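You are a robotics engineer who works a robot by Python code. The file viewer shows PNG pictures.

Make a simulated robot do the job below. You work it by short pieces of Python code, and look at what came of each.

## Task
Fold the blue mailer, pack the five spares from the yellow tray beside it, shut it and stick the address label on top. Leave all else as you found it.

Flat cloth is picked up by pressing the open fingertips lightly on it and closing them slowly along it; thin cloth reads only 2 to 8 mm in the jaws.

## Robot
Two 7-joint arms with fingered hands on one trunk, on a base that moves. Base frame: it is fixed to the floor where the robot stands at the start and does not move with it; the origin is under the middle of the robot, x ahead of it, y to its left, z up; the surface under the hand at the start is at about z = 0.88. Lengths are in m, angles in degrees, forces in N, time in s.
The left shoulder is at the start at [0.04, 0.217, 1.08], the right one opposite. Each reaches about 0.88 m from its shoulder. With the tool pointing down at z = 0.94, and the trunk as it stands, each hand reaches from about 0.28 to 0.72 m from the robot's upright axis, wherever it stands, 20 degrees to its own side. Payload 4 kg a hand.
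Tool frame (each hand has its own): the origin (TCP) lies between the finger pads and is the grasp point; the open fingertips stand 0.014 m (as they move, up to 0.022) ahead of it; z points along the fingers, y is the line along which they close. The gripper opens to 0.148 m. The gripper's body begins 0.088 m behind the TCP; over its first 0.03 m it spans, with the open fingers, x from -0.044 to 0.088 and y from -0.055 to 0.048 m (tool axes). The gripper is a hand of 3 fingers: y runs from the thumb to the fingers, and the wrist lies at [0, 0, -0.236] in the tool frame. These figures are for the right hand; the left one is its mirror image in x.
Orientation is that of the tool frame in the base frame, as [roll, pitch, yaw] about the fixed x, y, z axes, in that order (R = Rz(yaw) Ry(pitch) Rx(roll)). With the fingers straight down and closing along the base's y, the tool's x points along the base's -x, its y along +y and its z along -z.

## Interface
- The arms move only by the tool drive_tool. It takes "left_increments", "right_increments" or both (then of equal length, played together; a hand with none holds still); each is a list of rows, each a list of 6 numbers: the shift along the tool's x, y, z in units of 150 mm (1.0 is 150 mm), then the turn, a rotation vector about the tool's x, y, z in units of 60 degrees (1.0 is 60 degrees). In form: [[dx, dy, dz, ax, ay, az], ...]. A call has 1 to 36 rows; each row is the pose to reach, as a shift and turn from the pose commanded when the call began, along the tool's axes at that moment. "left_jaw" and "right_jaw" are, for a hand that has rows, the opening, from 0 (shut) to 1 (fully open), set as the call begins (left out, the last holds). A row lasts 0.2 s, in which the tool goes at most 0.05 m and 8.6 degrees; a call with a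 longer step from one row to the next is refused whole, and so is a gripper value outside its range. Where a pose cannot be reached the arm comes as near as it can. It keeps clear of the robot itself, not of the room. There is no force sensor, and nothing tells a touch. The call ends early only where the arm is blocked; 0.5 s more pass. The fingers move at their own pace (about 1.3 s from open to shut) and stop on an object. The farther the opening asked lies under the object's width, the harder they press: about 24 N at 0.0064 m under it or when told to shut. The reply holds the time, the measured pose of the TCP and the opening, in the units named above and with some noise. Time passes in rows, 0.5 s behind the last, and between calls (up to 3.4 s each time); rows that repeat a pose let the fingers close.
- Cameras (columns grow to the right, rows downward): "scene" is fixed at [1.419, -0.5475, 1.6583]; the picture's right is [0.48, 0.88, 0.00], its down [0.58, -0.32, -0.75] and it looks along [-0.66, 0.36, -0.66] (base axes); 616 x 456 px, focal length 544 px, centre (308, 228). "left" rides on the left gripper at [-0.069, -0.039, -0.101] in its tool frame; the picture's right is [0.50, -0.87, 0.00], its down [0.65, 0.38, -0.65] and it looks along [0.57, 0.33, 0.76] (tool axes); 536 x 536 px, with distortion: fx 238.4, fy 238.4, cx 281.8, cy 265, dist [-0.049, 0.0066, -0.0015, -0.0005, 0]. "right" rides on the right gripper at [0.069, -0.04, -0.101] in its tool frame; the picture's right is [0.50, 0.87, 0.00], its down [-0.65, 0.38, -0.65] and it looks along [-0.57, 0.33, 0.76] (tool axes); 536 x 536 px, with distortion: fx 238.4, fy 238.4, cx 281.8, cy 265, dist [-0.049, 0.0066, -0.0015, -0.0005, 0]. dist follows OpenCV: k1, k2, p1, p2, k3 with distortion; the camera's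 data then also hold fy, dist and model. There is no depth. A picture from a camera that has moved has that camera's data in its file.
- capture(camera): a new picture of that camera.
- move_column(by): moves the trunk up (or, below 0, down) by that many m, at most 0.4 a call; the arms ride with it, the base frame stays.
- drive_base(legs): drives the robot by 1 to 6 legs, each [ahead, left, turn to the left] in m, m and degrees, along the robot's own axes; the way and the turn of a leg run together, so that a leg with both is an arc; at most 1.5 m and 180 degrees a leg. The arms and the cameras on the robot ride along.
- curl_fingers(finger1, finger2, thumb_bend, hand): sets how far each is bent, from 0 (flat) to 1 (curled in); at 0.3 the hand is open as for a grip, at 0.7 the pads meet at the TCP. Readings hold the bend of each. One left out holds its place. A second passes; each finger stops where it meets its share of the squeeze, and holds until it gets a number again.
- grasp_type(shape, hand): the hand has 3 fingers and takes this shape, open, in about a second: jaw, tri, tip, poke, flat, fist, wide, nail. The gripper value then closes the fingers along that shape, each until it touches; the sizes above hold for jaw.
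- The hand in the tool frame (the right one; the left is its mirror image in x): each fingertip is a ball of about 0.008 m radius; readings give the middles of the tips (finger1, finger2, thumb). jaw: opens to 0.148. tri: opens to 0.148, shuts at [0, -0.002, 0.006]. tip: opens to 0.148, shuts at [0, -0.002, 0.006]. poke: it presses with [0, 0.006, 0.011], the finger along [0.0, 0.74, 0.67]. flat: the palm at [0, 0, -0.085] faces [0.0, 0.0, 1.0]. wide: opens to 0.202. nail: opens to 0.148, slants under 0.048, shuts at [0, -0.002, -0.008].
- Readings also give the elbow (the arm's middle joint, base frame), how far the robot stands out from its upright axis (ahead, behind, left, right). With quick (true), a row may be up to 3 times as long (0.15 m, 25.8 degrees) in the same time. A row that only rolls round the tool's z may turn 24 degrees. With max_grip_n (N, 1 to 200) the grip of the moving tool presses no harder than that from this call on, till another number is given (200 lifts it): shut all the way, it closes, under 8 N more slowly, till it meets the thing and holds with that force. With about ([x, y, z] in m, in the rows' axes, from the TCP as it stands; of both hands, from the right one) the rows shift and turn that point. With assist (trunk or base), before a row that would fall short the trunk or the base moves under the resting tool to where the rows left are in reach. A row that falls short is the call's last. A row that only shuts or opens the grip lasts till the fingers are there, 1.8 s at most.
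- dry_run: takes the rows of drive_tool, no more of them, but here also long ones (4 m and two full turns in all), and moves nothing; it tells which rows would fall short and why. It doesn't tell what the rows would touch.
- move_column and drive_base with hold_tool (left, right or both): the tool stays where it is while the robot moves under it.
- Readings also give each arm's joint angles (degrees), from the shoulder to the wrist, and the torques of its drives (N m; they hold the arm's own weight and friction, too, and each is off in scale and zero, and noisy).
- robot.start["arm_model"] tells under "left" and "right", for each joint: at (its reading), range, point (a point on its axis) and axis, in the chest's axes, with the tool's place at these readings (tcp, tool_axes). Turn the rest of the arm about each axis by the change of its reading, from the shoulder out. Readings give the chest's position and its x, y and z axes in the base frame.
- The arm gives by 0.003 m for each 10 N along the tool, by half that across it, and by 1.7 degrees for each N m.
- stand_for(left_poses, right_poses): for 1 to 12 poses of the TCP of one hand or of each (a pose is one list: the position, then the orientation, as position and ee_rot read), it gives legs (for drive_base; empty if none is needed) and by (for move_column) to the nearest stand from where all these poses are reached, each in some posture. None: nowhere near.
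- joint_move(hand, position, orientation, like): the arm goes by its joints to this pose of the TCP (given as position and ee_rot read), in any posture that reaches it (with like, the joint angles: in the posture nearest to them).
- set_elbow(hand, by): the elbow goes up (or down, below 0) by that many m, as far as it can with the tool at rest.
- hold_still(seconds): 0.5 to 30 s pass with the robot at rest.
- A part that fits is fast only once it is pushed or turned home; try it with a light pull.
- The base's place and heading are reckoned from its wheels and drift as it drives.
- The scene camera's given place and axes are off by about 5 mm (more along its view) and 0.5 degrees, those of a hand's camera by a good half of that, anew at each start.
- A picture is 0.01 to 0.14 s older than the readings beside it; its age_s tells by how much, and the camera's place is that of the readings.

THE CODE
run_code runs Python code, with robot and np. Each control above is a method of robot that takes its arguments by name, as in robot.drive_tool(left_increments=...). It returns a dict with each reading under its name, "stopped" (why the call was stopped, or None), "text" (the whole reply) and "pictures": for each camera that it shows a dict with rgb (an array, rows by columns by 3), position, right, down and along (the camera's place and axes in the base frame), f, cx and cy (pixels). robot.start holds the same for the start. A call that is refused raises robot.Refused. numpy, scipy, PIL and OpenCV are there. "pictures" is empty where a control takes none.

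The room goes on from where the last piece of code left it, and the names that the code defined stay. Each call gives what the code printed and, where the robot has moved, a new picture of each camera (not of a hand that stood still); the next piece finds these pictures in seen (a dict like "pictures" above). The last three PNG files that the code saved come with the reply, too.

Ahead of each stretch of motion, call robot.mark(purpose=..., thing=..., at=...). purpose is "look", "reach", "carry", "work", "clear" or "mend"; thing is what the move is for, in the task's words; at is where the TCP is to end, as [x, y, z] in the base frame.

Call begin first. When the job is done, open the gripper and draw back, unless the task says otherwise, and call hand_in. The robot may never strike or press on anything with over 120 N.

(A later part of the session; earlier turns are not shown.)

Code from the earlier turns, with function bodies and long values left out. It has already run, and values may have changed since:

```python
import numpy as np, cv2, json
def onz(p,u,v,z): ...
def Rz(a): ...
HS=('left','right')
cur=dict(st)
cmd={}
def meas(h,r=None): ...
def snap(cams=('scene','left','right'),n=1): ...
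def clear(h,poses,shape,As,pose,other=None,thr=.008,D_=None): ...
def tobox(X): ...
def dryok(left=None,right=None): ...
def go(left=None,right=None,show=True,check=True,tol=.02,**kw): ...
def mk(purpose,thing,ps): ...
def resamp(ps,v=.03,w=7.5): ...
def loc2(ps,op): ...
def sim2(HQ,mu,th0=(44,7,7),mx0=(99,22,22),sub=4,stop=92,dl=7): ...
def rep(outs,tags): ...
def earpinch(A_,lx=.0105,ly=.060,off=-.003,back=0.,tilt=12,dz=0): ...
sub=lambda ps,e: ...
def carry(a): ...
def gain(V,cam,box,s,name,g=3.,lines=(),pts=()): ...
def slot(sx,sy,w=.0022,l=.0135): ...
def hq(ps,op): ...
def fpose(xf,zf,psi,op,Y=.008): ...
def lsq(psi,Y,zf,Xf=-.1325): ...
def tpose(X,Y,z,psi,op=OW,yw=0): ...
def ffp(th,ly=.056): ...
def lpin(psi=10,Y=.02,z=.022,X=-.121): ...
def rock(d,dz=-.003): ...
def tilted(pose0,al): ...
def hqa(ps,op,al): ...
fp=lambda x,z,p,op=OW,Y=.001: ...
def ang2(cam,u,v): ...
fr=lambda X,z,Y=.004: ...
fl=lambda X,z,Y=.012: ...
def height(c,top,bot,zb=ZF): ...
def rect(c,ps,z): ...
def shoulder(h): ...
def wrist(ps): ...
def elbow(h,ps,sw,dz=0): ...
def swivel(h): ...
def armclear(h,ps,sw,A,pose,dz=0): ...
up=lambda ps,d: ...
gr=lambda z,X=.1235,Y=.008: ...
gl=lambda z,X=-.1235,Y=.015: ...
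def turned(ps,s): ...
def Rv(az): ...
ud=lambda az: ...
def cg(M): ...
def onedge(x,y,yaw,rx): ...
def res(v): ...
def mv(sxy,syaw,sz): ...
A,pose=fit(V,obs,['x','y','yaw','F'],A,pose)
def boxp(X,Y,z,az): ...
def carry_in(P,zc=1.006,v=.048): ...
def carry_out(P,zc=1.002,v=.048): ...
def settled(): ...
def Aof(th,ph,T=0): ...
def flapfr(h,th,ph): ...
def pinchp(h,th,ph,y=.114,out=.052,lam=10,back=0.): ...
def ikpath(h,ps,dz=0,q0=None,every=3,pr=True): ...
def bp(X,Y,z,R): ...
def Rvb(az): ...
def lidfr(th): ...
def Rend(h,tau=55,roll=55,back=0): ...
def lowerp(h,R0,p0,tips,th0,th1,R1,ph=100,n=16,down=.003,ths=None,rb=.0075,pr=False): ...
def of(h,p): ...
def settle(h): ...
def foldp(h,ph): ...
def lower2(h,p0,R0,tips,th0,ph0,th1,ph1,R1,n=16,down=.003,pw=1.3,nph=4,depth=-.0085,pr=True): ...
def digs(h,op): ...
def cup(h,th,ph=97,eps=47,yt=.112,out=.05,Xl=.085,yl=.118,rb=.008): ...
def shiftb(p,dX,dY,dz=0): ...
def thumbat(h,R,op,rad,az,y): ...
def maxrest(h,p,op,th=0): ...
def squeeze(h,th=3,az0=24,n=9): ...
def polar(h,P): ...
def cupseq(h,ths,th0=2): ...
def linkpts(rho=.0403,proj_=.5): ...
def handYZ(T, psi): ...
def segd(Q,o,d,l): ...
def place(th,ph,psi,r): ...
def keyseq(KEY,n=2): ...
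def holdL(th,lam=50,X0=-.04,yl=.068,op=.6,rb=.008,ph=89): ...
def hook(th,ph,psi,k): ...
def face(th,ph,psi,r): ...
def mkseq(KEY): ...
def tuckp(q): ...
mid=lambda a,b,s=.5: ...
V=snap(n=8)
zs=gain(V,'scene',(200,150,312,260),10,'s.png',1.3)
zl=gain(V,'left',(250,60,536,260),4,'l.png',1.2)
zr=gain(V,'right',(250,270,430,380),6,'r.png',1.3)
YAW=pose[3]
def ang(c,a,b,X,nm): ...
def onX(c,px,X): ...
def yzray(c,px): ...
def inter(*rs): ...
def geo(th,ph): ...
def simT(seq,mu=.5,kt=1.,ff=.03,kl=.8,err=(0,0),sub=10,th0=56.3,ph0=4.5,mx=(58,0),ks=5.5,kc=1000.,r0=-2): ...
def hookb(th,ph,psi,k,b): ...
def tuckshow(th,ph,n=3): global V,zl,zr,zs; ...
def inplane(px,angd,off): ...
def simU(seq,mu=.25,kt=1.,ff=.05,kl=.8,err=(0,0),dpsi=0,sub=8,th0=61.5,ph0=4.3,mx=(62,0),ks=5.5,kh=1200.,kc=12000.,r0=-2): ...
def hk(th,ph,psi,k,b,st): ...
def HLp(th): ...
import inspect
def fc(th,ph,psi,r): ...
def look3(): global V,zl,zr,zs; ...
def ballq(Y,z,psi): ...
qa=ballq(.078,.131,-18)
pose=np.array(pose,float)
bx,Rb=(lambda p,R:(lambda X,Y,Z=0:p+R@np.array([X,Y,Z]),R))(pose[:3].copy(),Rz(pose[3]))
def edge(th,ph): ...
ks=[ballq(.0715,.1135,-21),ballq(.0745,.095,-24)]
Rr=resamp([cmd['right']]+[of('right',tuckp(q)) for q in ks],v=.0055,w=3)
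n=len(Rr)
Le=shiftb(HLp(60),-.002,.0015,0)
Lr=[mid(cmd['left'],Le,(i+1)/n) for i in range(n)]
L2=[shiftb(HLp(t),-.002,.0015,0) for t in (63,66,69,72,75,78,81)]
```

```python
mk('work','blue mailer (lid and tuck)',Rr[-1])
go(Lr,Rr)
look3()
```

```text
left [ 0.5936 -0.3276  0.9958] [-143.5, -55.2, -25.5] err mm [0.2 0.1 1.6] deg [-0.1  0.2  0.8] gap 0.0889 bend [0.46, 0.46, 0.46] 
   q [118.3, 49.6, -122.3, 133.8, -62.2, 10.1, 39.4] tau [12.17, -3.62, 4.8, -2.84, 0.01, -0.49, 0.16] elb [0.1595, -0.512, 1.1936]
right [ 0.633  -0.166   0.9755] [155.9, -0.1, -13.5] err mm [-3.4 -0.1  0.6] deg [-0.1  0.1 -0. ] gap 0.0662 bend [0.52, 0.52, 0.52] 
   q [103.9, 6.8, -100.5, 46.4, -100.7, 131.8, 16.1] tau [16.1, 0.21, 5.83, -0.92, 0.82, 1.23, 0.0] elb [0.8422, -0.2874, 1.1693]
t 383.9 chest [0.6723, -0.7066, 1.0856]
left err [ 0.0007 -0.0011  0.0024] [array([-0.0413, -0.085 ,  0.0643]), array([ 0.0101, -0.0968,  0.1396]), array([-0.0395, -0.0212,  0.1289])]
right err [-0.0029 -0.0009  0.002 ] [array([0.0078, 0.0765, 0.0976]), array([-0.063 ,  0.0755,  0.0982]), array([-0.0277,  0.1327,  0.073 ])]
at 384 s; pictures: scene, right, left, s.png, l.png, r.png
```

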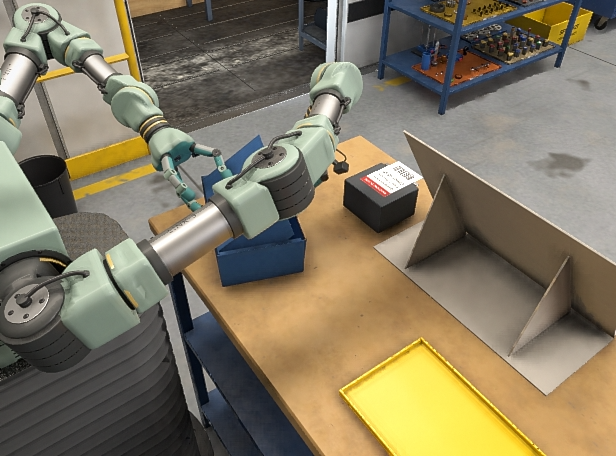

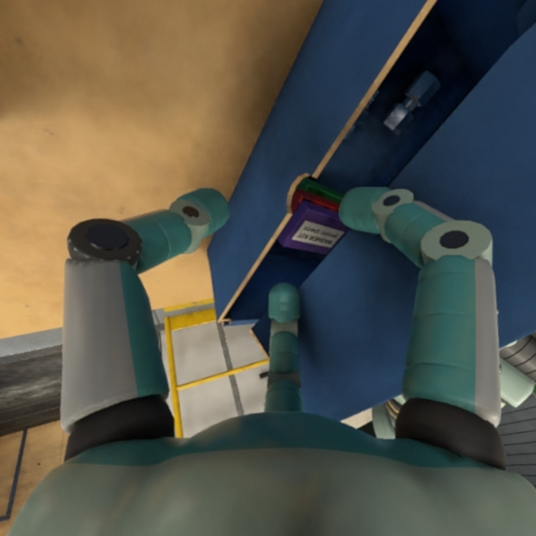

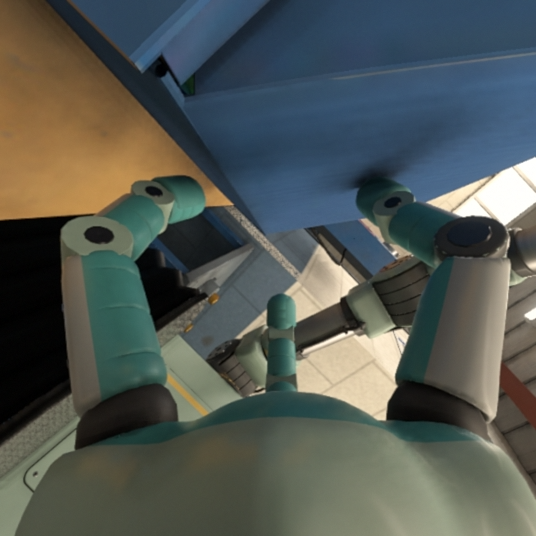

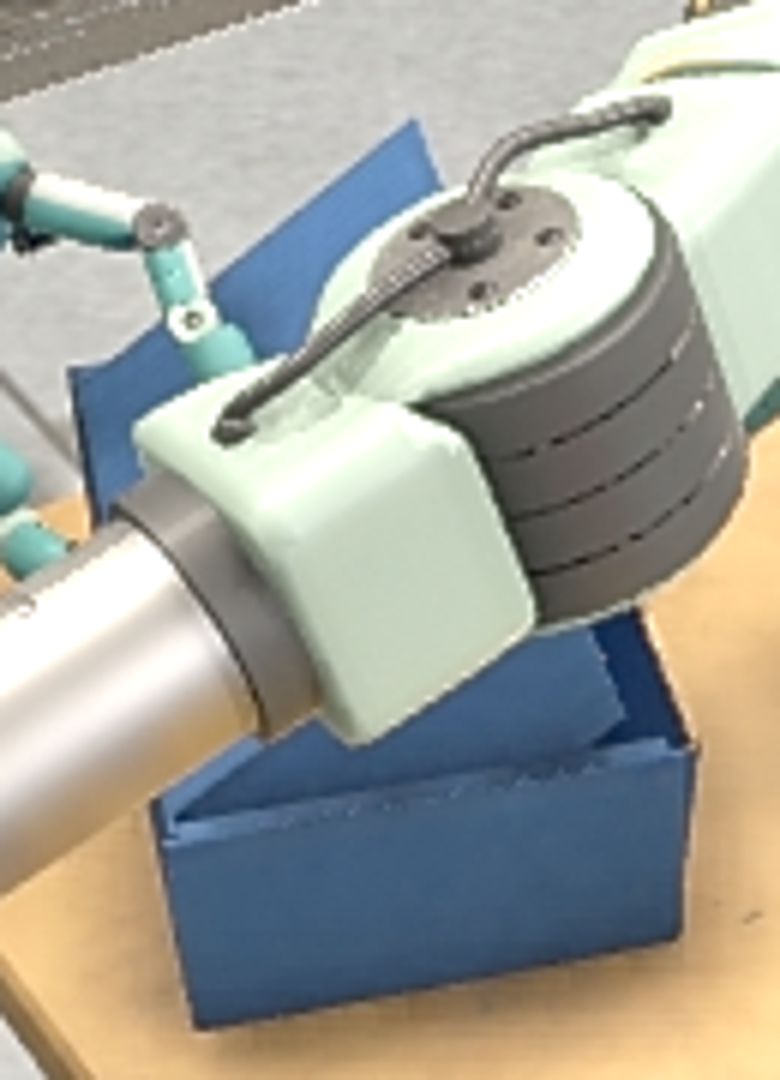

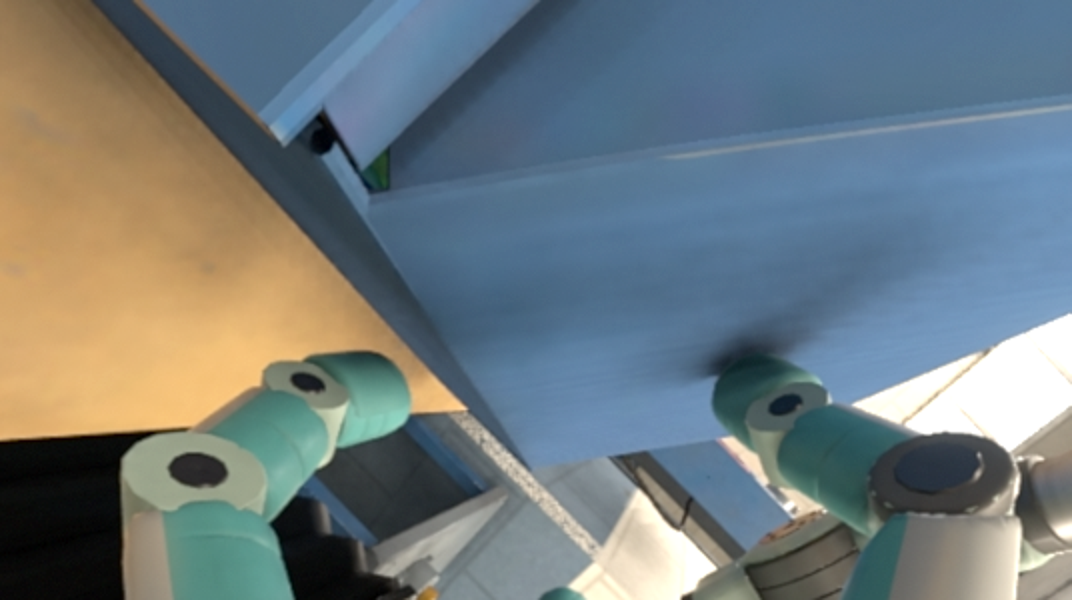

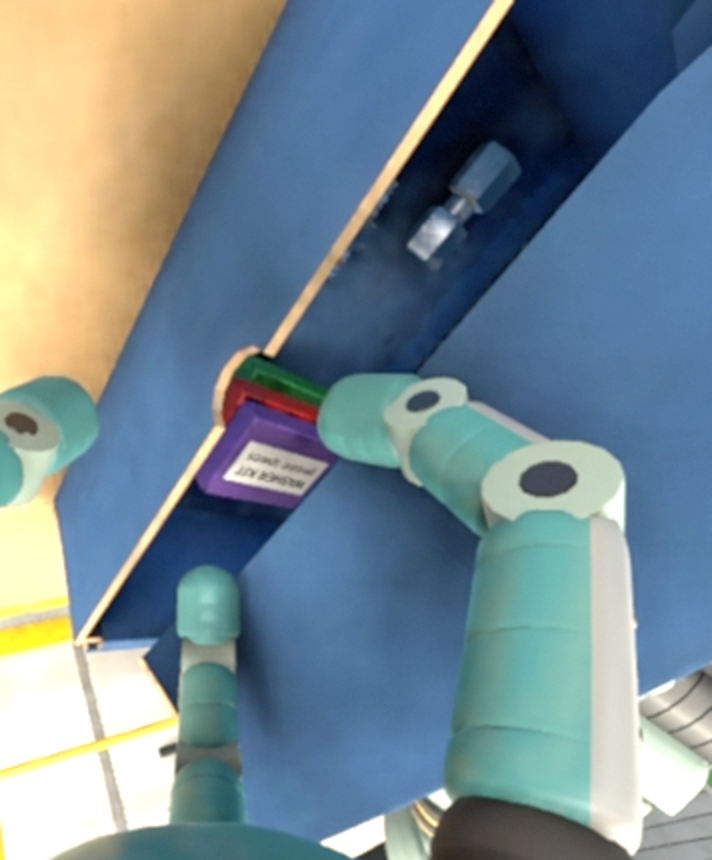

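```python
print('edge rays',[yzray(V['right'],zr(*p)) for p in [(660,90),(520,252),(420,368),(300,503),(240,572)]])
print('J',onX(V['scene'],zs(414,120),-.1116))
print('Ftop z',[tobox(onz(V['right'],*zr(*p),.8826+.0825)).round(4) for p in [(505,0),(268,355),(219,427),(80,641)]])
print('Fbottom',[tobox(onz(V['right'],*zr(*p),.880)).round(4) for p in [(290,0),(100,395),(57,500)]])
ang(V['scene'],zs(197,1030),zs(682,937),.1265,'bottom')
ang(V['left'],zl(372,207),zl(1060,108),-.1116,'lid')
print([onX(V['scene'],zs(*p),.1265).round(4) for p in [(197,1030),(682,937),(698,748),(163,848)]])
```

```text
edge rays [(array([0.1728, 0.1706]), array([-0.8195, -0.573 ])), (array([0.1728, 0.1706]), array([-0.8198, -0.5727])), (array([0.1728, 0.1706]), array([-0.8208, -0.5713])), (array([0.1728, 0.1706]), array([-0.8199, -0.5726])), (array([0.1728, 0.1706]), array([-0.8212, -0.5707]))]
J [0.0576 0.1727]
Ftop z [array([0.0795, 0.0967, 0.0825]), array([0.0109, 0.0965, 0.0825]), array([-0.011 ,  0.0968,  0.0825]), array([-0.1168,  0.0955,  0.0825])]
Fbottom [array([ 0.0775,  0.089 , -0.0026]), array([-0.0595,  0.0892, -0.0026]), array([-0.1238,  0.0864, -0.0026])]
bottom [-0.0691  0.0045] [0.0887 0.0042] angle 90.1
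lid [-0.0662  0.0841] [-0.0086  0.1256] angle 54.2
[array([-0.0691,  0.0045]), array([0.0887, 0.0042]), array([0.0937, 0.0868]), array([-0.0712,  0.0856])]
at 384 s; pictures: none, as the robot has not moved
```

```python
def setpose(p):
    global pose,bx,Rb,YAW
    pose=np.array(p,float);P=pose[:3].copy();R_=Rz(pose[3]);Rb=R_;YAW=pose[3];bx=lambda X,Y,Z=0:P+R_@np.array([X,Y,Z])
setpose(np.r_[bx(0,.0065,0),pose[3]])
HL2=lambda t:shiftb(HLp(t),-.002,-.0015,0)
Rk=[ballq(.0705,.088,-25),ballq(.0725,.079,-26),ballq(.0735,.083,-26),ballq(.075,.090,-26),ballq(.078,.096,-26)]
Lk=[62.5,66.5,71,74.5,77]
Rr=[];Lr=[];pr,pl=cmd['right'],cmd['left']
for q,t in zip(Rk,Lk):
    a,b=of('right',tuckp(q)),HL2(t)
    for s in (.5,1): Rr.append(mid(pr,a,s));Lr.append(mid(pl,b,s))
    pr,pl=a,b
print(dryok(Lr,Rr))
clear('right',[tuckp(q) for q in Rk],.436,{**Aof(63,89,118),'F':85},pose,other=('left',Lr[-1],.6),thr=.012)
mk('work','blue mailer (lid and tuck)',Rr[-1])
go(Lr,Rr)
look3()
```

```text
(True, 'every row is in reach\nleft fingertips at the last pose, as now bent (base frame): [[0.577, -0.336, 0.94], [0.628, -0.345, 1.016], [0.596, -0.263, 0.991]]\nright fingertips at the last pose, as now bent (base frame): [[0.664, -0.185, 0.979], [0.596, -0.17, 0.98], [0.643, -0.124, 0.954]]')
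   right ('fingers', 'F') min 4.3 mm at 2 rows 0 - 4
   right ('fingers', 'T') min -0.1 mm at 0 rows 0 - 4
left [ 0.596 -0.315  0.992] [-159.6, -56.1, -12.1] err mm [-0.2  1.   6. ] deg [0.8 0.7 1.9] gap 0.0899 bend [0.46, 0.46, 0.46] 
   q [114.1, 47.8, -115.0, 127.2, -56.2, 23.0, 35.4] tau [8.17, -2.93, 0.35, -1.39, 0.07, 1.86, 0.46] elb [0.1676, -0.5007, 1.1828]
right [ 0.6355 -0.1542  0.9737] [154.1, 0.0, -13.5] err mm [-3.2  2.1 -1.5] deg [ 0.1  0.  -0.1] gap 0.0658 bend [0.52, 0.52, 0.52] 
   q [103.8, 3.9, -104.4, 37.8, -100.6, 136.4, 7.3] tau [15.97, 0.15, 5.95, -0.47, 1.17, 2.01, -0.02] elb [0.8219, -0.2853, 1.1665]
t 387.0 chest [0.6707, -0.7079, 1.0865]
left err [-0.0004  0.0024  0.0067] [array([-0.0423, -0.0837,  0.0634]), array([ 0.009 , -0.0833,  0.1396]), array([-0.0417, -0.0088,  0.1174])]
right err [-0.0035  0.0004  0.0007] [array([0.0058, 0.0803, 0.0974]), array([-0.0637,  0.0804,  0.0979]), array([-0.0283,  0.1367,  0.0708])]
at 387 s; pictures: scene, right, left, s.png, l.png, r.png
```

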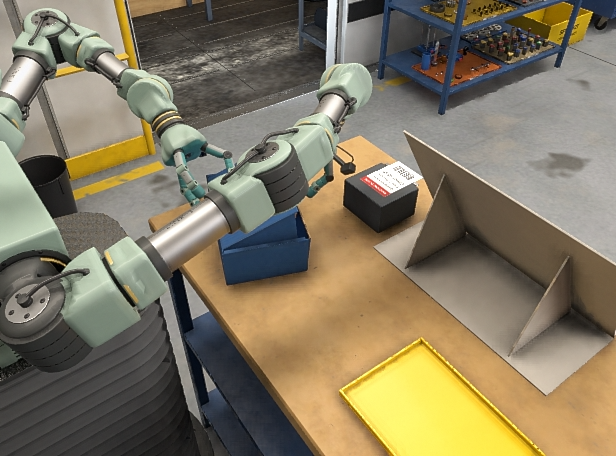

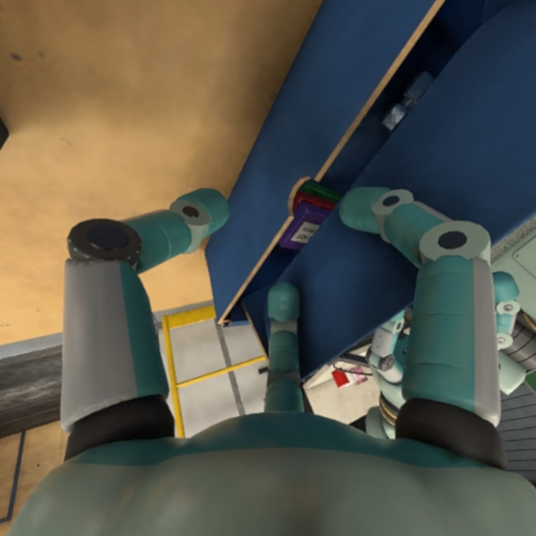

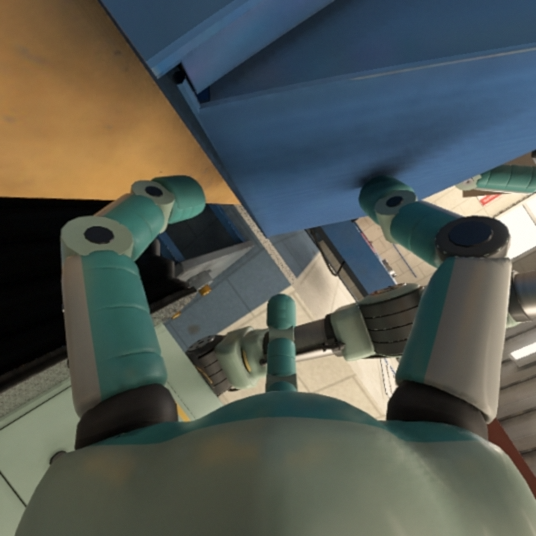

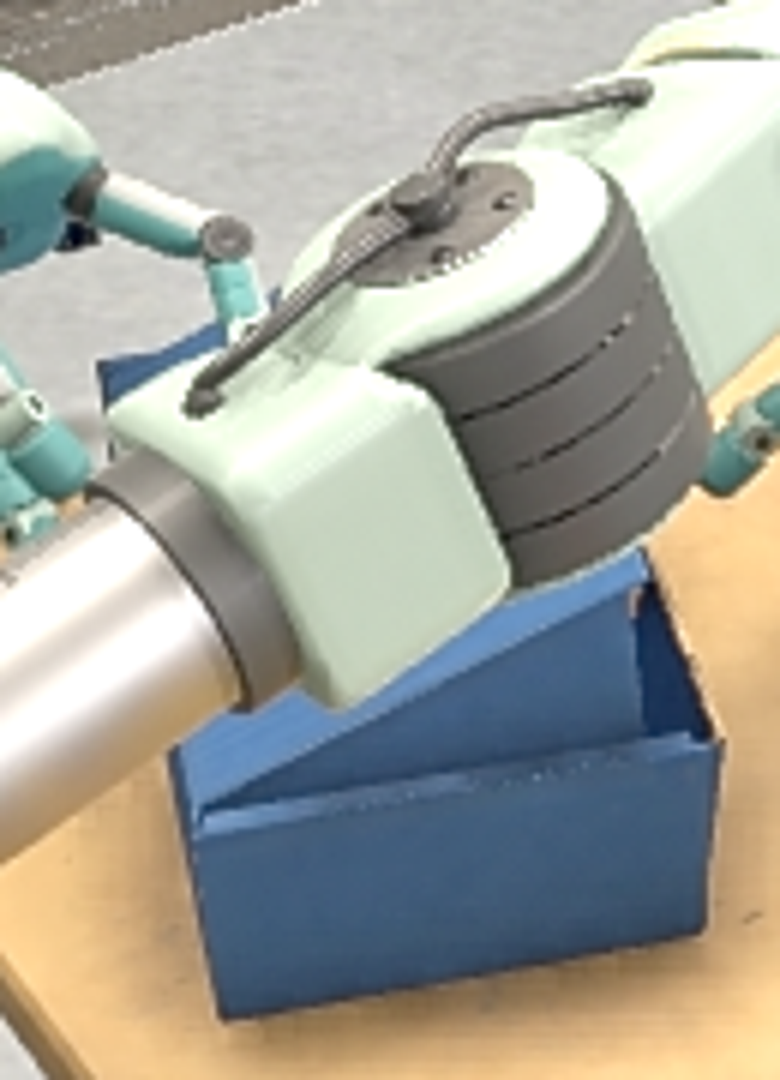

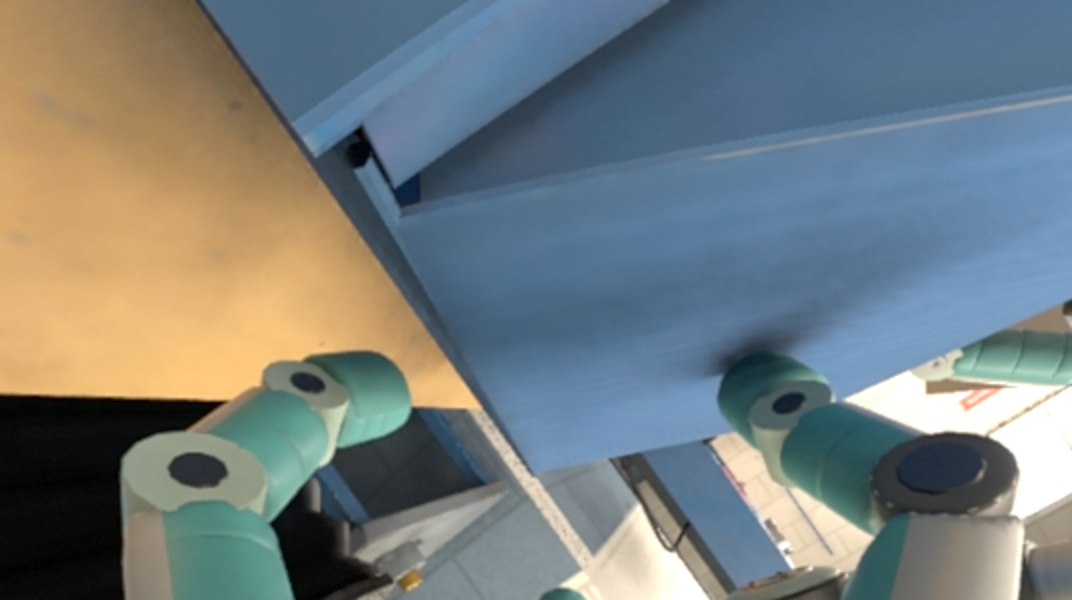

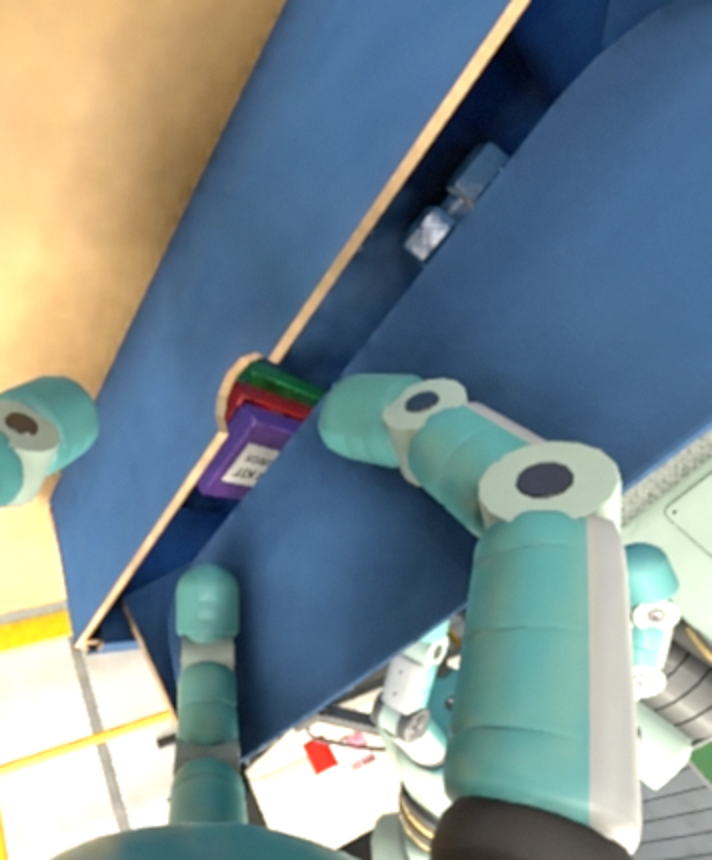

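```python
print('edge rays',[yzray(V['right'],zr(*p)) for p in [(555,100),(430,258),(335,380),(260,480),(200,552)]])
print('crease rays',[yzray(V['right'],zr(*p)) for p in [(700,437),(440,622),(248,762)]])
print('J',onX(V['scene'],zs(647,580),.1116),inter(yzray(V['scene'],zs(647,580)),yzray(V['right'],zr(440,622))))
print('Ftop z',[tobox(onz(V['right'],*zr(*p),.8826+.0825)).round(4) for p in [(522,0),(273,360),(223,435),(80,646)]])
print('Fbottom',[tobox(onz(V['right'],*zr(*p),.880)).round(4) for p in [(288,0),(100,395),(52,510)]])
ang(V['scene'],zs(222,1020),zs(706,935),.1265,'bottom')
ang(V['scene'],zs(203,808),zs(635,588),.1116,'lid')
ang(V['left'],zl(402,217),zl(1060,100),-.1116,'lid')
print([onX(V['scene'],zs(*p),.1265).round(4) for p in [(222,1020),(706,935),(722,742),(193,840)]])
```

```text
edge rays [(array([0.1799, 0.167 ]), array([-0.7751, -0.6319])), (array([0.1799, 0.167 ]), array([-0.7738, -0.6335])), (array([0.1799, 0.167 ]), array([-0.7742, -0.6329])), (array([0.1799, 0.167 ]), array([-0.7783, -0.6279])), (array([0.1799, 0.167 ]), array([-0.7745, -0.6325]))]
crease rays [(array([0.1799, 0.167 ]), array([-0.9826, -0.1857])), (array([0.1799, 0.167 ]), array([-0.9814, -0.1921])), (array([0.1799, 0.167 ]), array([-0.9839, -0.1787]))]
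J [0.0753 0.1448] (array([0.0748, 0.1464]), array([0., 0.]))
Ftop z [array([0.0799, 0.0989, 0.0825]), array([0.0096, 0.0994, 0.0825]), array([-0.0135,  0.0991,  0.0825]), array([-0.1212,  0.0988,  0.0825])]
Fbottom [array([ 0.0755,  0.0914, -0.0026]), array([-0.0606,  0.0909, -0.0026]), array([-0.1327,  0.0883, -0.0026])]
bottom [-0.0675  0.0069] [0.0903 0.0029] angle 91.4
lid [-0.0636  0.0847] [0.0716 0.1424] angle 66.9
lid [-0.0603  0.0818] [0.0031 0.1109] angle 65.4
[array([-0.0675,  0.0069]), array([0.0903, 0.0029]), array([0.0949, 0.0875]), array([-0.0686,  0.0867])]
at 387 s; pictures: none, as the robot has not moved
```

```python
Rk=[ballq(.086,.098,-25),ballq(.096,.102,-23),ballq(.108,.108,-20),ballq(.118,.122,-15)]
Rr=resamp([cmd['right']]+[of('right',tuckp(q)) for q in Rk],v=.007,w=4);n=len(Rr)
l0=cmd['left'];Lr=[shiftb(l0,0,0,-.005*min(1,(i+1)/4)) for i in range(n)]
mk('clear','blue mailer (tuck)',Rr[-1])
go(Lr,Rr)
look3()
```

```text
left [ 0.5968 -0.3146  0.9829] [-161.8, -56.2, -10.1] err mm [0.6 1.4 1.9] deg [0.2 0.4 0.8] gap 0.0881 bend [0.46, 0.46, 0.46] 
   q [113.1, 47.5, -115.5, 127.0, -56.2, 23.0, 35.4] tau [11.31, -2.35, 4.13, -2.22, -0.01, 0.18, 0.1] elb [0.1679, -0.496, 1.1806]
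right [ 0.646  -0.1179  1.0065] [164.7, -0.2, -13.7] err mm [-2.2 -0.7  1.3] deg [-0.3  0.2  0.2] gap 0.0658 bend [0.52, 0.52, 0.52] 
   q [108.1, 1.0, -107.9, 31.1, -103.8, 134.6, 3.3] tau [15.28, 1.37, 3.14, -1.48, 0.21, 0.27, -0.02] elb [0.8065, -0.2947, 1.1908]
t 390.3 chest [0.6715, -0.7075, 1.086]
left err [-0.0019  0.0007  0.002 ] [array([-0.0436, -0.0864,  0.0541]), array([ 0.0074, -0.0843,  0.1305]), array([-0.042 , -0.0123,  0.1065])]
right err [-0.0024 -0.0027  0.0018] [array([0.0069, 0.1169, 0.1247]), array([-0.0621,  0.119 ,  0.1239]), array([-0.027 ,  0.1775,  0.1087])]
at 390 s; pictures: scene, right, left, s.png, l.png, r.png
```

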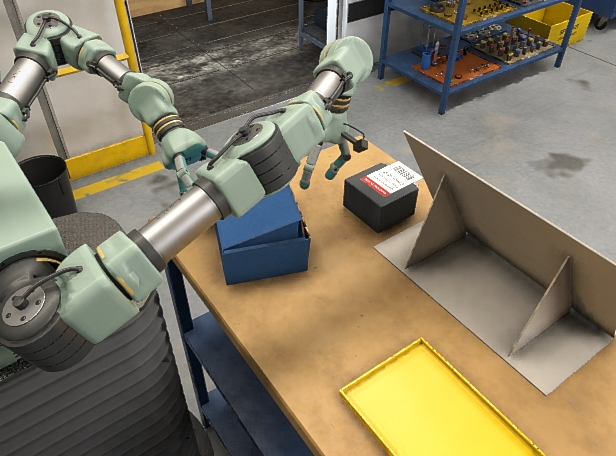

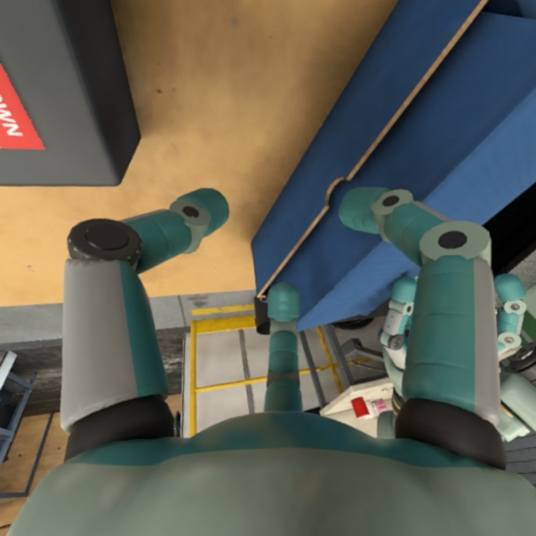

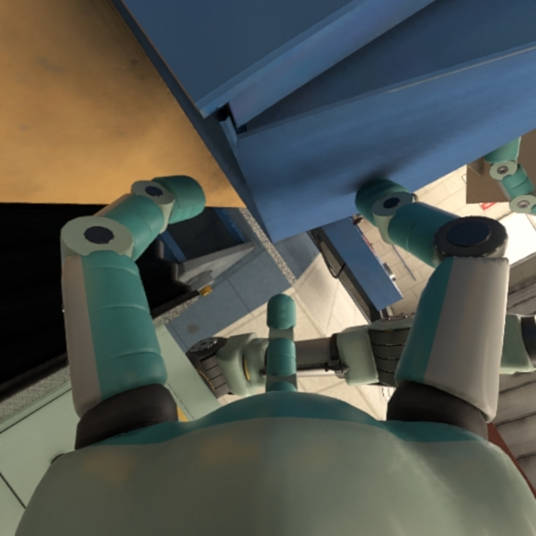

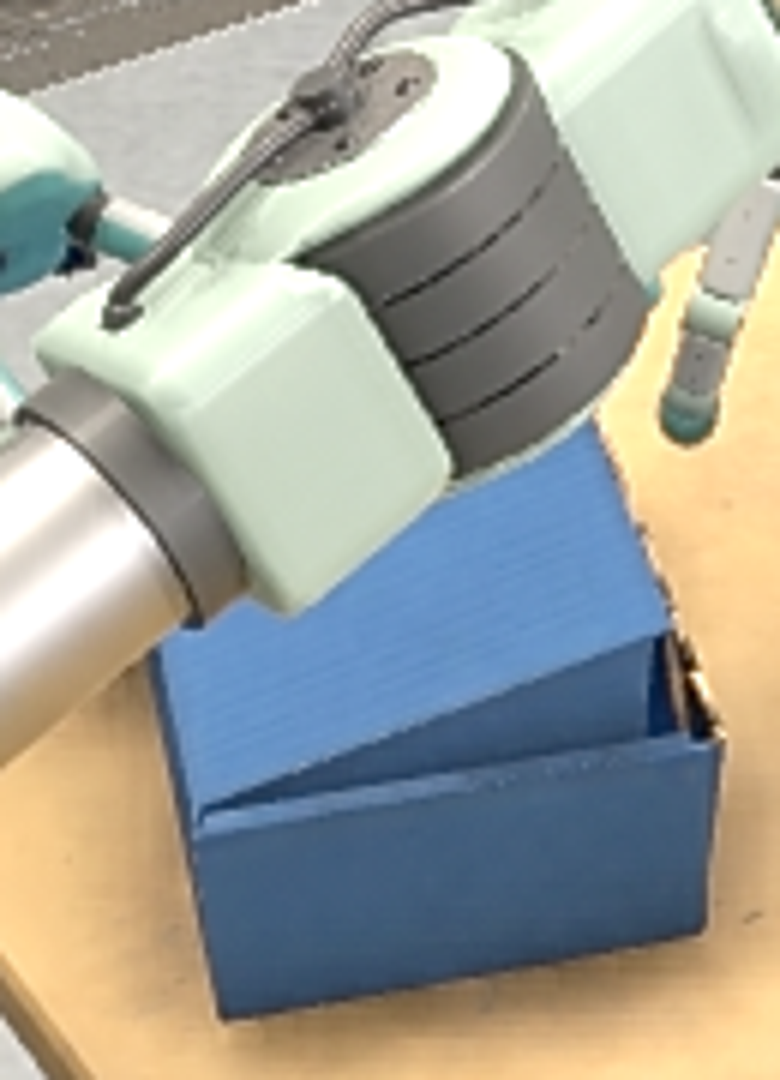

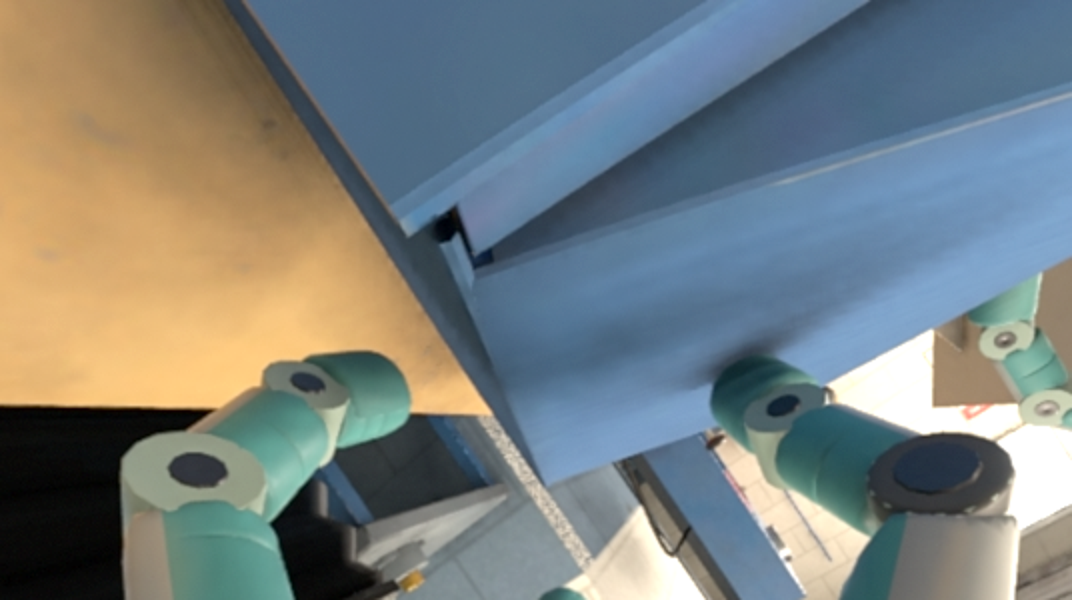

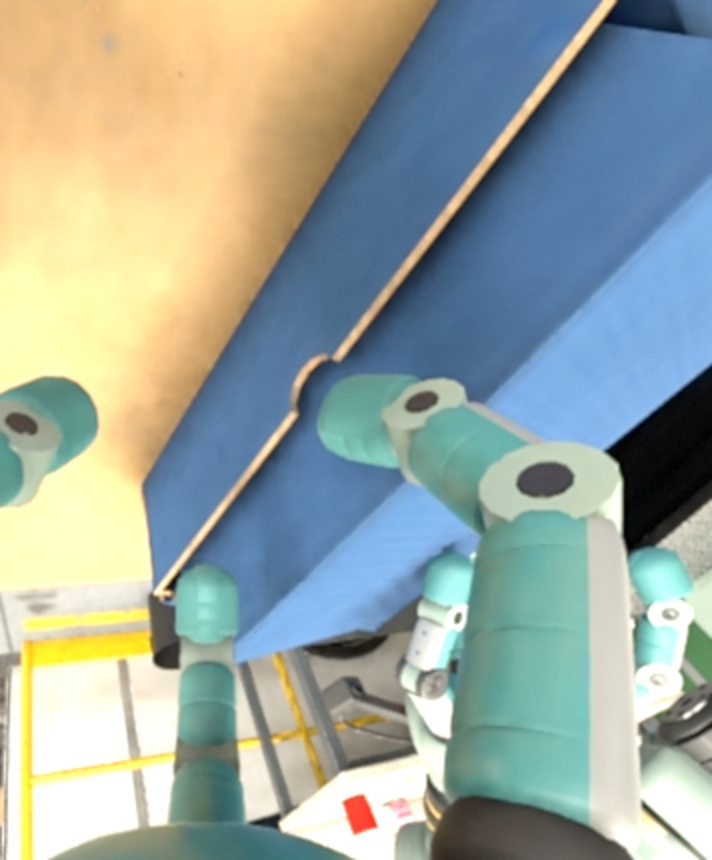

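```python
setpose(np.r_[bx(-.002,.009,0),pose[3]])
ang(V['scene'],zs(203,810),zs(665,630),.1116,'lid')
print('J',inter(yzray(V['scene'],zs(668,628)),yzray(V['right'],zr(600,290))))
print('Ftop z',[tobox(onz(V['right'],*zr(*p),.8826+.0825)).round(4) for p in [(610,0),(338,358),(293,412),(159,594)]])
def bp(X,Y,z,psi):
    q=ballq(Y,z,psi);p=tuckp(q);return of('right',(bx(X,q[0],q[1]),p[1]))
Rk=[bp(-.022,.100,.142,-8),bp(-.012,.075,.150,0),bp(-.005,.057,.141,5),(*bp(-.003,.055,.130,6),.008),(*bp(-.003,.060,.111,6),.007),(*bp(-.003,.062,.098,6),.005),(*bp(-.003,.062,.0915,6),.003)]
Rr=resamp([cmd['right']]+Rk,v=.02,w=7);n=len(Rr)
zs_=[tobox(p[0])[2] for p in Rr];print(np.round(zs_,3))
l0=cmd['left'];i0=next(i for i in range(n) if i>3 and zs_[i]<.126)
Lr=[l0 if i<=i0 else shiftb(l0,0,-.03*((i-i0)/(n-1-i0))**1.5,.06*(i-i0)/(n-1-i0)) for i in range(n)]
print(n,i0,dryok(Lr,Rr))
clear('right',Rr[:i0],.436,Aof(75,89,100),pose,other=('left',Lr,.6),thr=.012)
clear('right',Rr[i0:],.436,Aof(90,89,90),pose,other=('left',Lr[i0:],.6),thr=.012)
```

```text
lid [-0.0725  0.082 ] [0.0723 0.122 ] angle 74.6
J (array([0.0729, 0.1237]), array([-0.,  0.]))
Ftop z [array([0.1086, 0.0896, 0.0825]), array([0.0134, 0.0893, 0.0825]), array([-0.0092,  0.0906,  0.0825]), array([-0.1171,  0.0883,  0.0825])]
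[0.141 0.15  0.154 0.148 0.14  0.133 0.126 0.12  0.115 0.11  0.105 0.103 0.1  ]
13 7 (True, 'every row is in reach\nleft fingertips at the last pose, as now bent (base frame): [[0.57, -0.365, 0.995], [0.621, -0.374, 1.071], [0.589, -0.292, 1.046]]\nright fingertips at the last pose, as now bent (base frame): [[0.685, -0.198, 0.975], [0.617, -0.181, 0.975], [0.665, -0.131, 0.982]]')
   right ('fingers', 'L') min -8.4 mm at 6 rows 3 - 6
   right ('fingers', 'T') min 0.6 mm at 6 rows 3 - 6
   right ('fingers', 'L') min -3.5 mm at 5 rows 1 - 5
   right ('fingers', 'T') min 4.8 mm at 5 rows 3 - 5
at 390 s; pictures: scene
```

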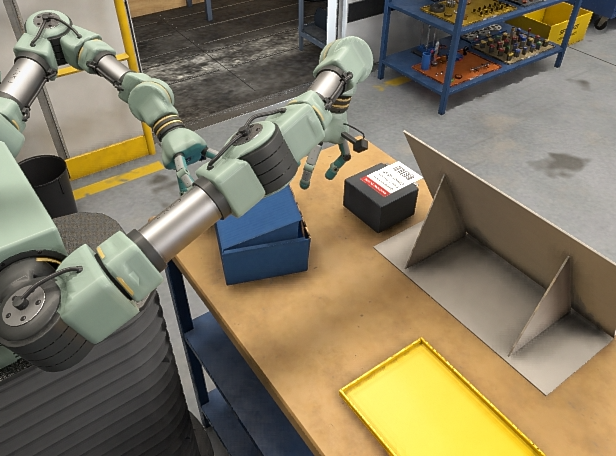

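```python
mk('work','blue mailer (lid)',Rr[-1])
go(Lr,Rr)
def look4(sb=(190,150,330,300)):
    global V,zl,zr,zs
    V=snap(n=3);zs=gain(V,'scene',sb,6,'s.png',1.3);zl=gain(V,'left',(0,0,536,400),2,'l.png',1.3);zr=gain(V,'right',(0,0,536,430),2,'r.png',1.3)
    for h in HS: print(h,'err',tobox(settle(h))-tobox(cmd[h][0]),[tobox(settle(h)+meas(h)[1]@d).round(4) for d in np.array(cur[h+'_fingertips'])])
look4()
```

```text
left [ 0.5886 -0.3438  1.0407] [-163.2, -56.3, -9.0] err mm [-0.6  1.4 -0.3] deg [-0.3  0.3  0.2] gap 0.0893 bend [0.46, 0.46, 0.45] 
   q [121.7, 51.3, -112.0, 130.4, -53.4, 30.0, 39.0] tau [12.51, -2.26, 5.54, -2.27, 0.03, -0.51, 0.0] elb [0.157, -0.5292, 1.2097]
right [ 0.6557 -0.1724  0.9841] [-174.2, -0.2, -13.7] err mm [-3.4 -2.6  1.9] deg [-0.2  0.2  0.1] gap 0.0653 bend [0.52, 0.53, 0.52] 
   q [109.1, 18.2, -94.8, 86.4, -115.1, 113.0, 52.9] tau [13.8, 0.84, 6.14, -1.4, 0.03, 0.02, 0.01] elb [0.9136, -0.2936, 1.2013]
t 394.2 chest [0.6716, -0.7063, 1.0846]
left err [-0.0008  0.0008  0.0001] [array([-0.0404, -0.1259,  0.1125]), array([ 0.0105, -0.1228,  0.189 ]), array([-0.0393, -0.0508,  0.1643])]
right err [-0.0019 -0.0044 -0.0012] [array([0.0336, 0.0602, 0.0906]), array([-0.0368,  0.0615,  0.0906]), array([-0.0016,  0.1211,  0.0975])]
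at 394 s; pictures: scene, right, left, s.png, l.png, r.png
```

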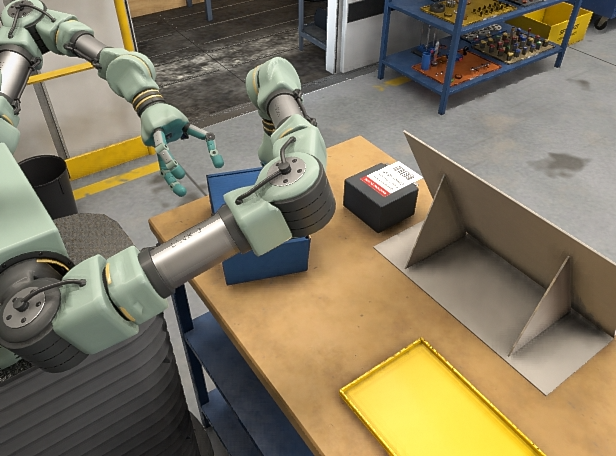

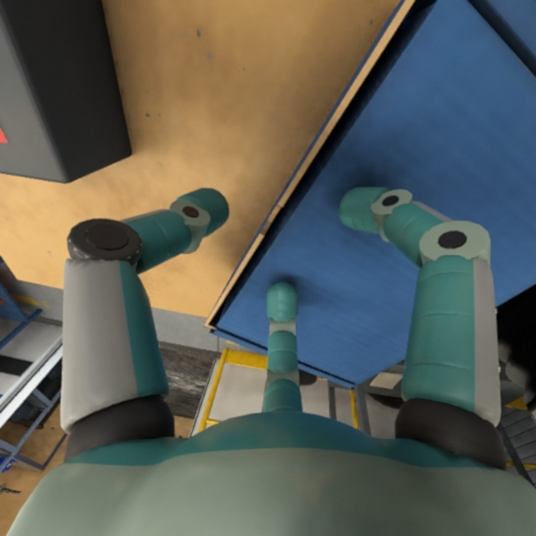

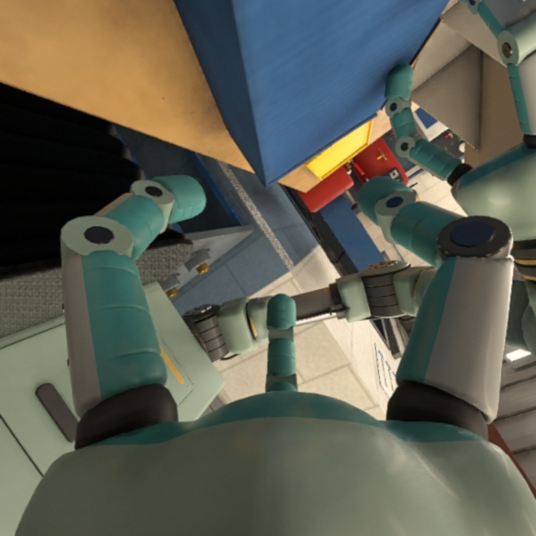

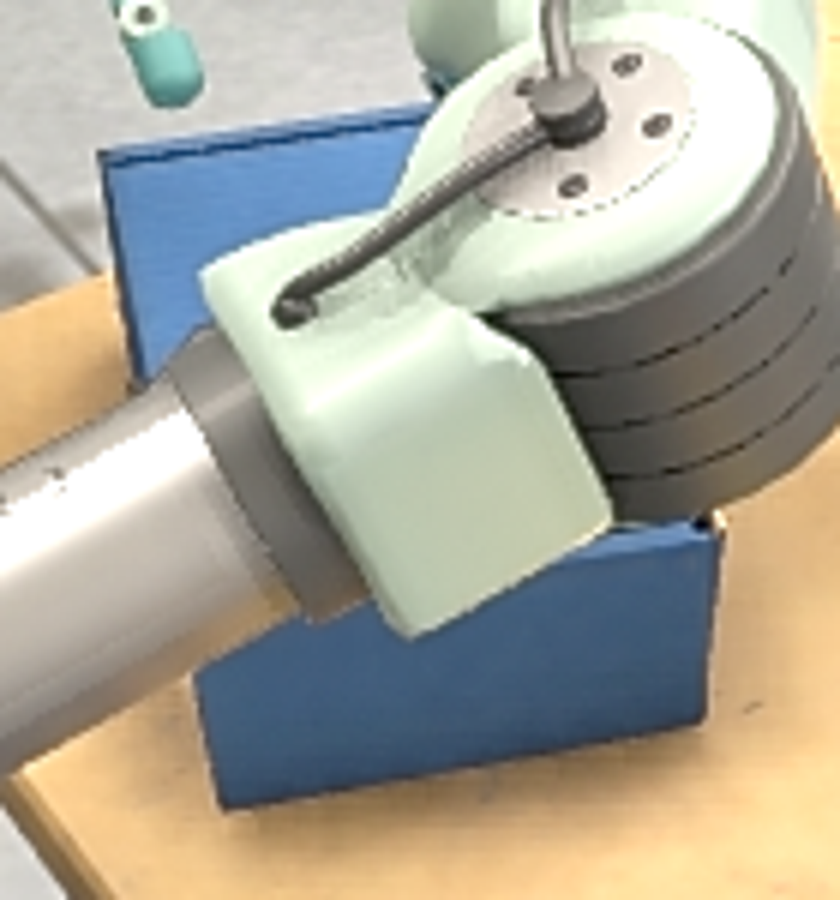

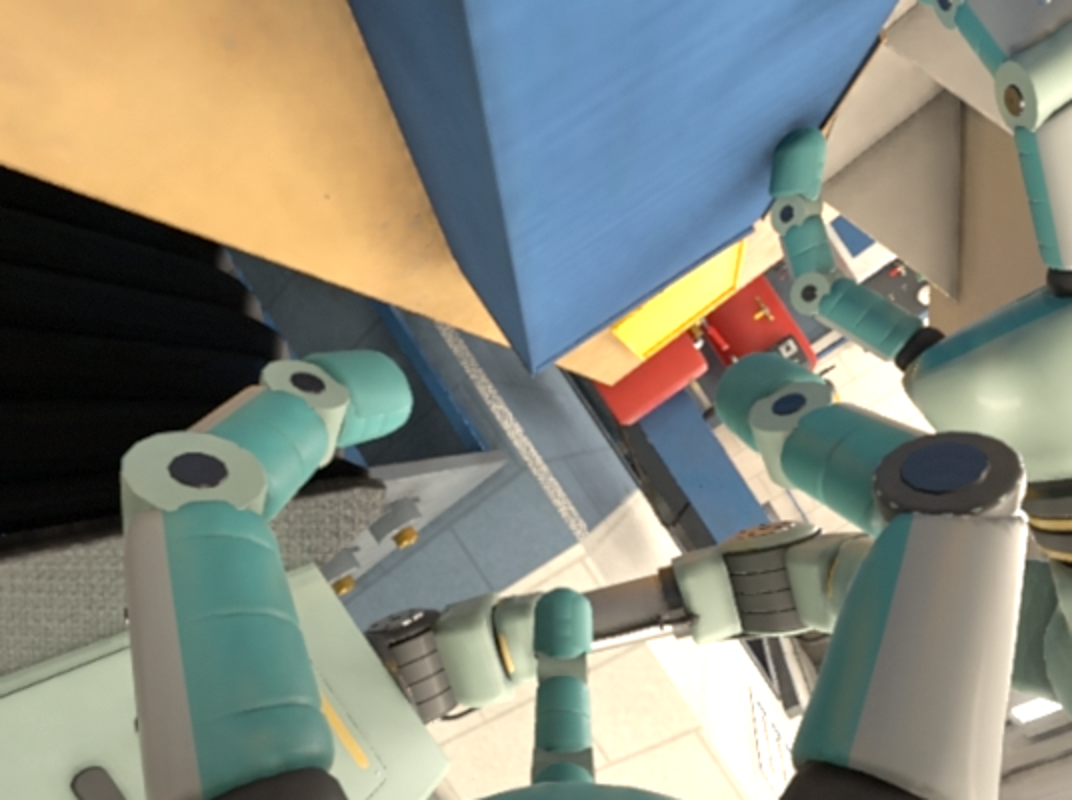

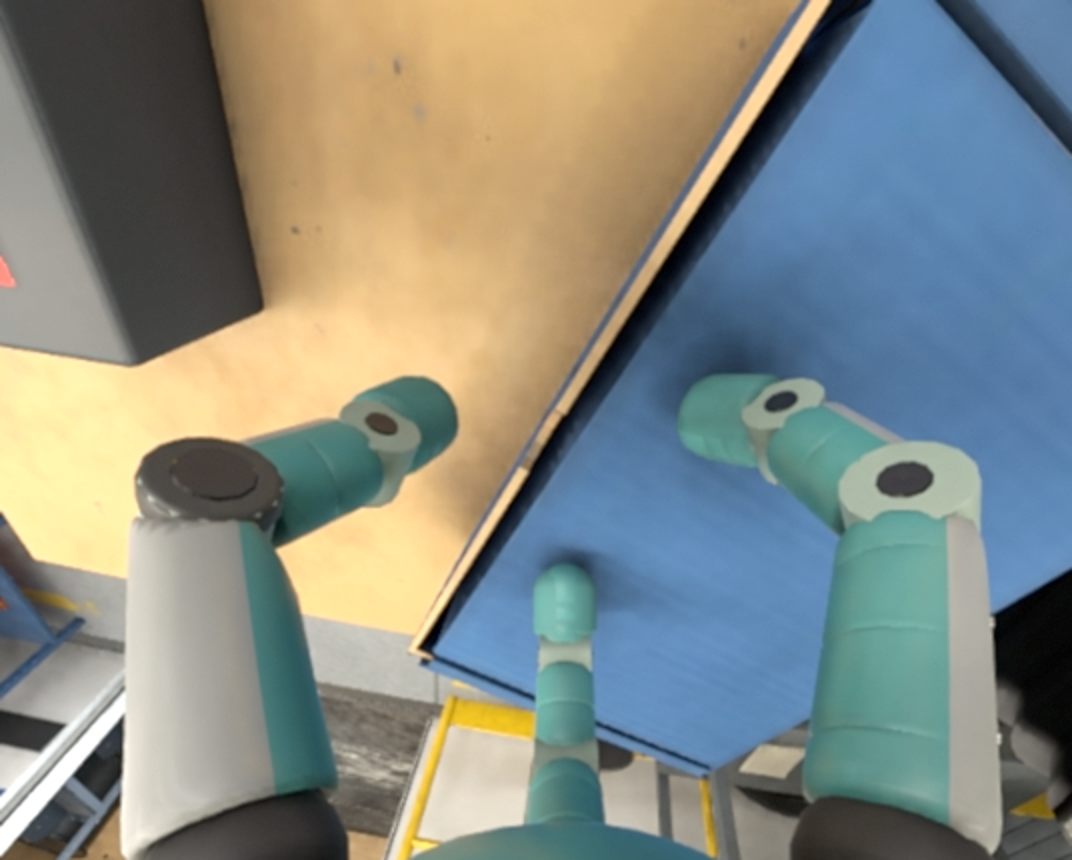

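```python
Rk=[(*bp(-.003,.062,.105,6),.008),bp(.01,.075,.16,11),bp(.025,.085,.225,16)]
Rr=resamp([cmd['right']]+Rk,v=.03,w=7)
mk('clear','blue mailer (lid)',Rr[-1])
go(None,Rr)
look4()
```

```text
left [ 0.5881 -0.3443  1.04  ] [-163.2, -56.3, -9.0] err mm [-1.1  0.9 -1. ] deg [-0.3  0.3  0.2] gap 0.0893 bend [0.46, 0.46, 0.45] 
   q [121.7, 51.3, -112.1, 130.5, -53.4, 29.9, 39.0] tau [12.69, -2.25, 5.93, -2.3, 0.02, -0.6, 0.08] elb [0.157, -0.5292, 1.2097]
right [ 0.6876 -0.1559  1.1188] [-164.1, 0.0, -13.6] err mm [-3.7 -0.2 -0.1] deg [-0.1  0.   0. ] gap 0.0658 bend [0.52, 0.52, 0.52] 
   q [125.5, 18.2, -98.0, 80.3, -114.5, 120.1, 41.4] tau [13.06, 0.71, 5.97, -2.06, -0.05, -0.2, -0.05] elb [0.9209, -0.3378, 1.2876]
t 396.8 chest [0.6717, -0.7062, 1.0846]
left err [-0.0007  0.0008 -0.0004] [array([-0.0403, -0.1259,  0.112 ]), array([ 0.0105, -0.1227,  0.1885]), array([-0.0392, -0.0507,  0.1638])]
right err [-0.0033 -0.0023  0.0004] [array([0.0602, 0.0853, 0.2256]), array([-0.0102,  0.0857,  0.2256]), array([0.025 , 0.1441, 0.2432])]
at 397 s; pictures: scene, right, s.png, l.png, r.png
```

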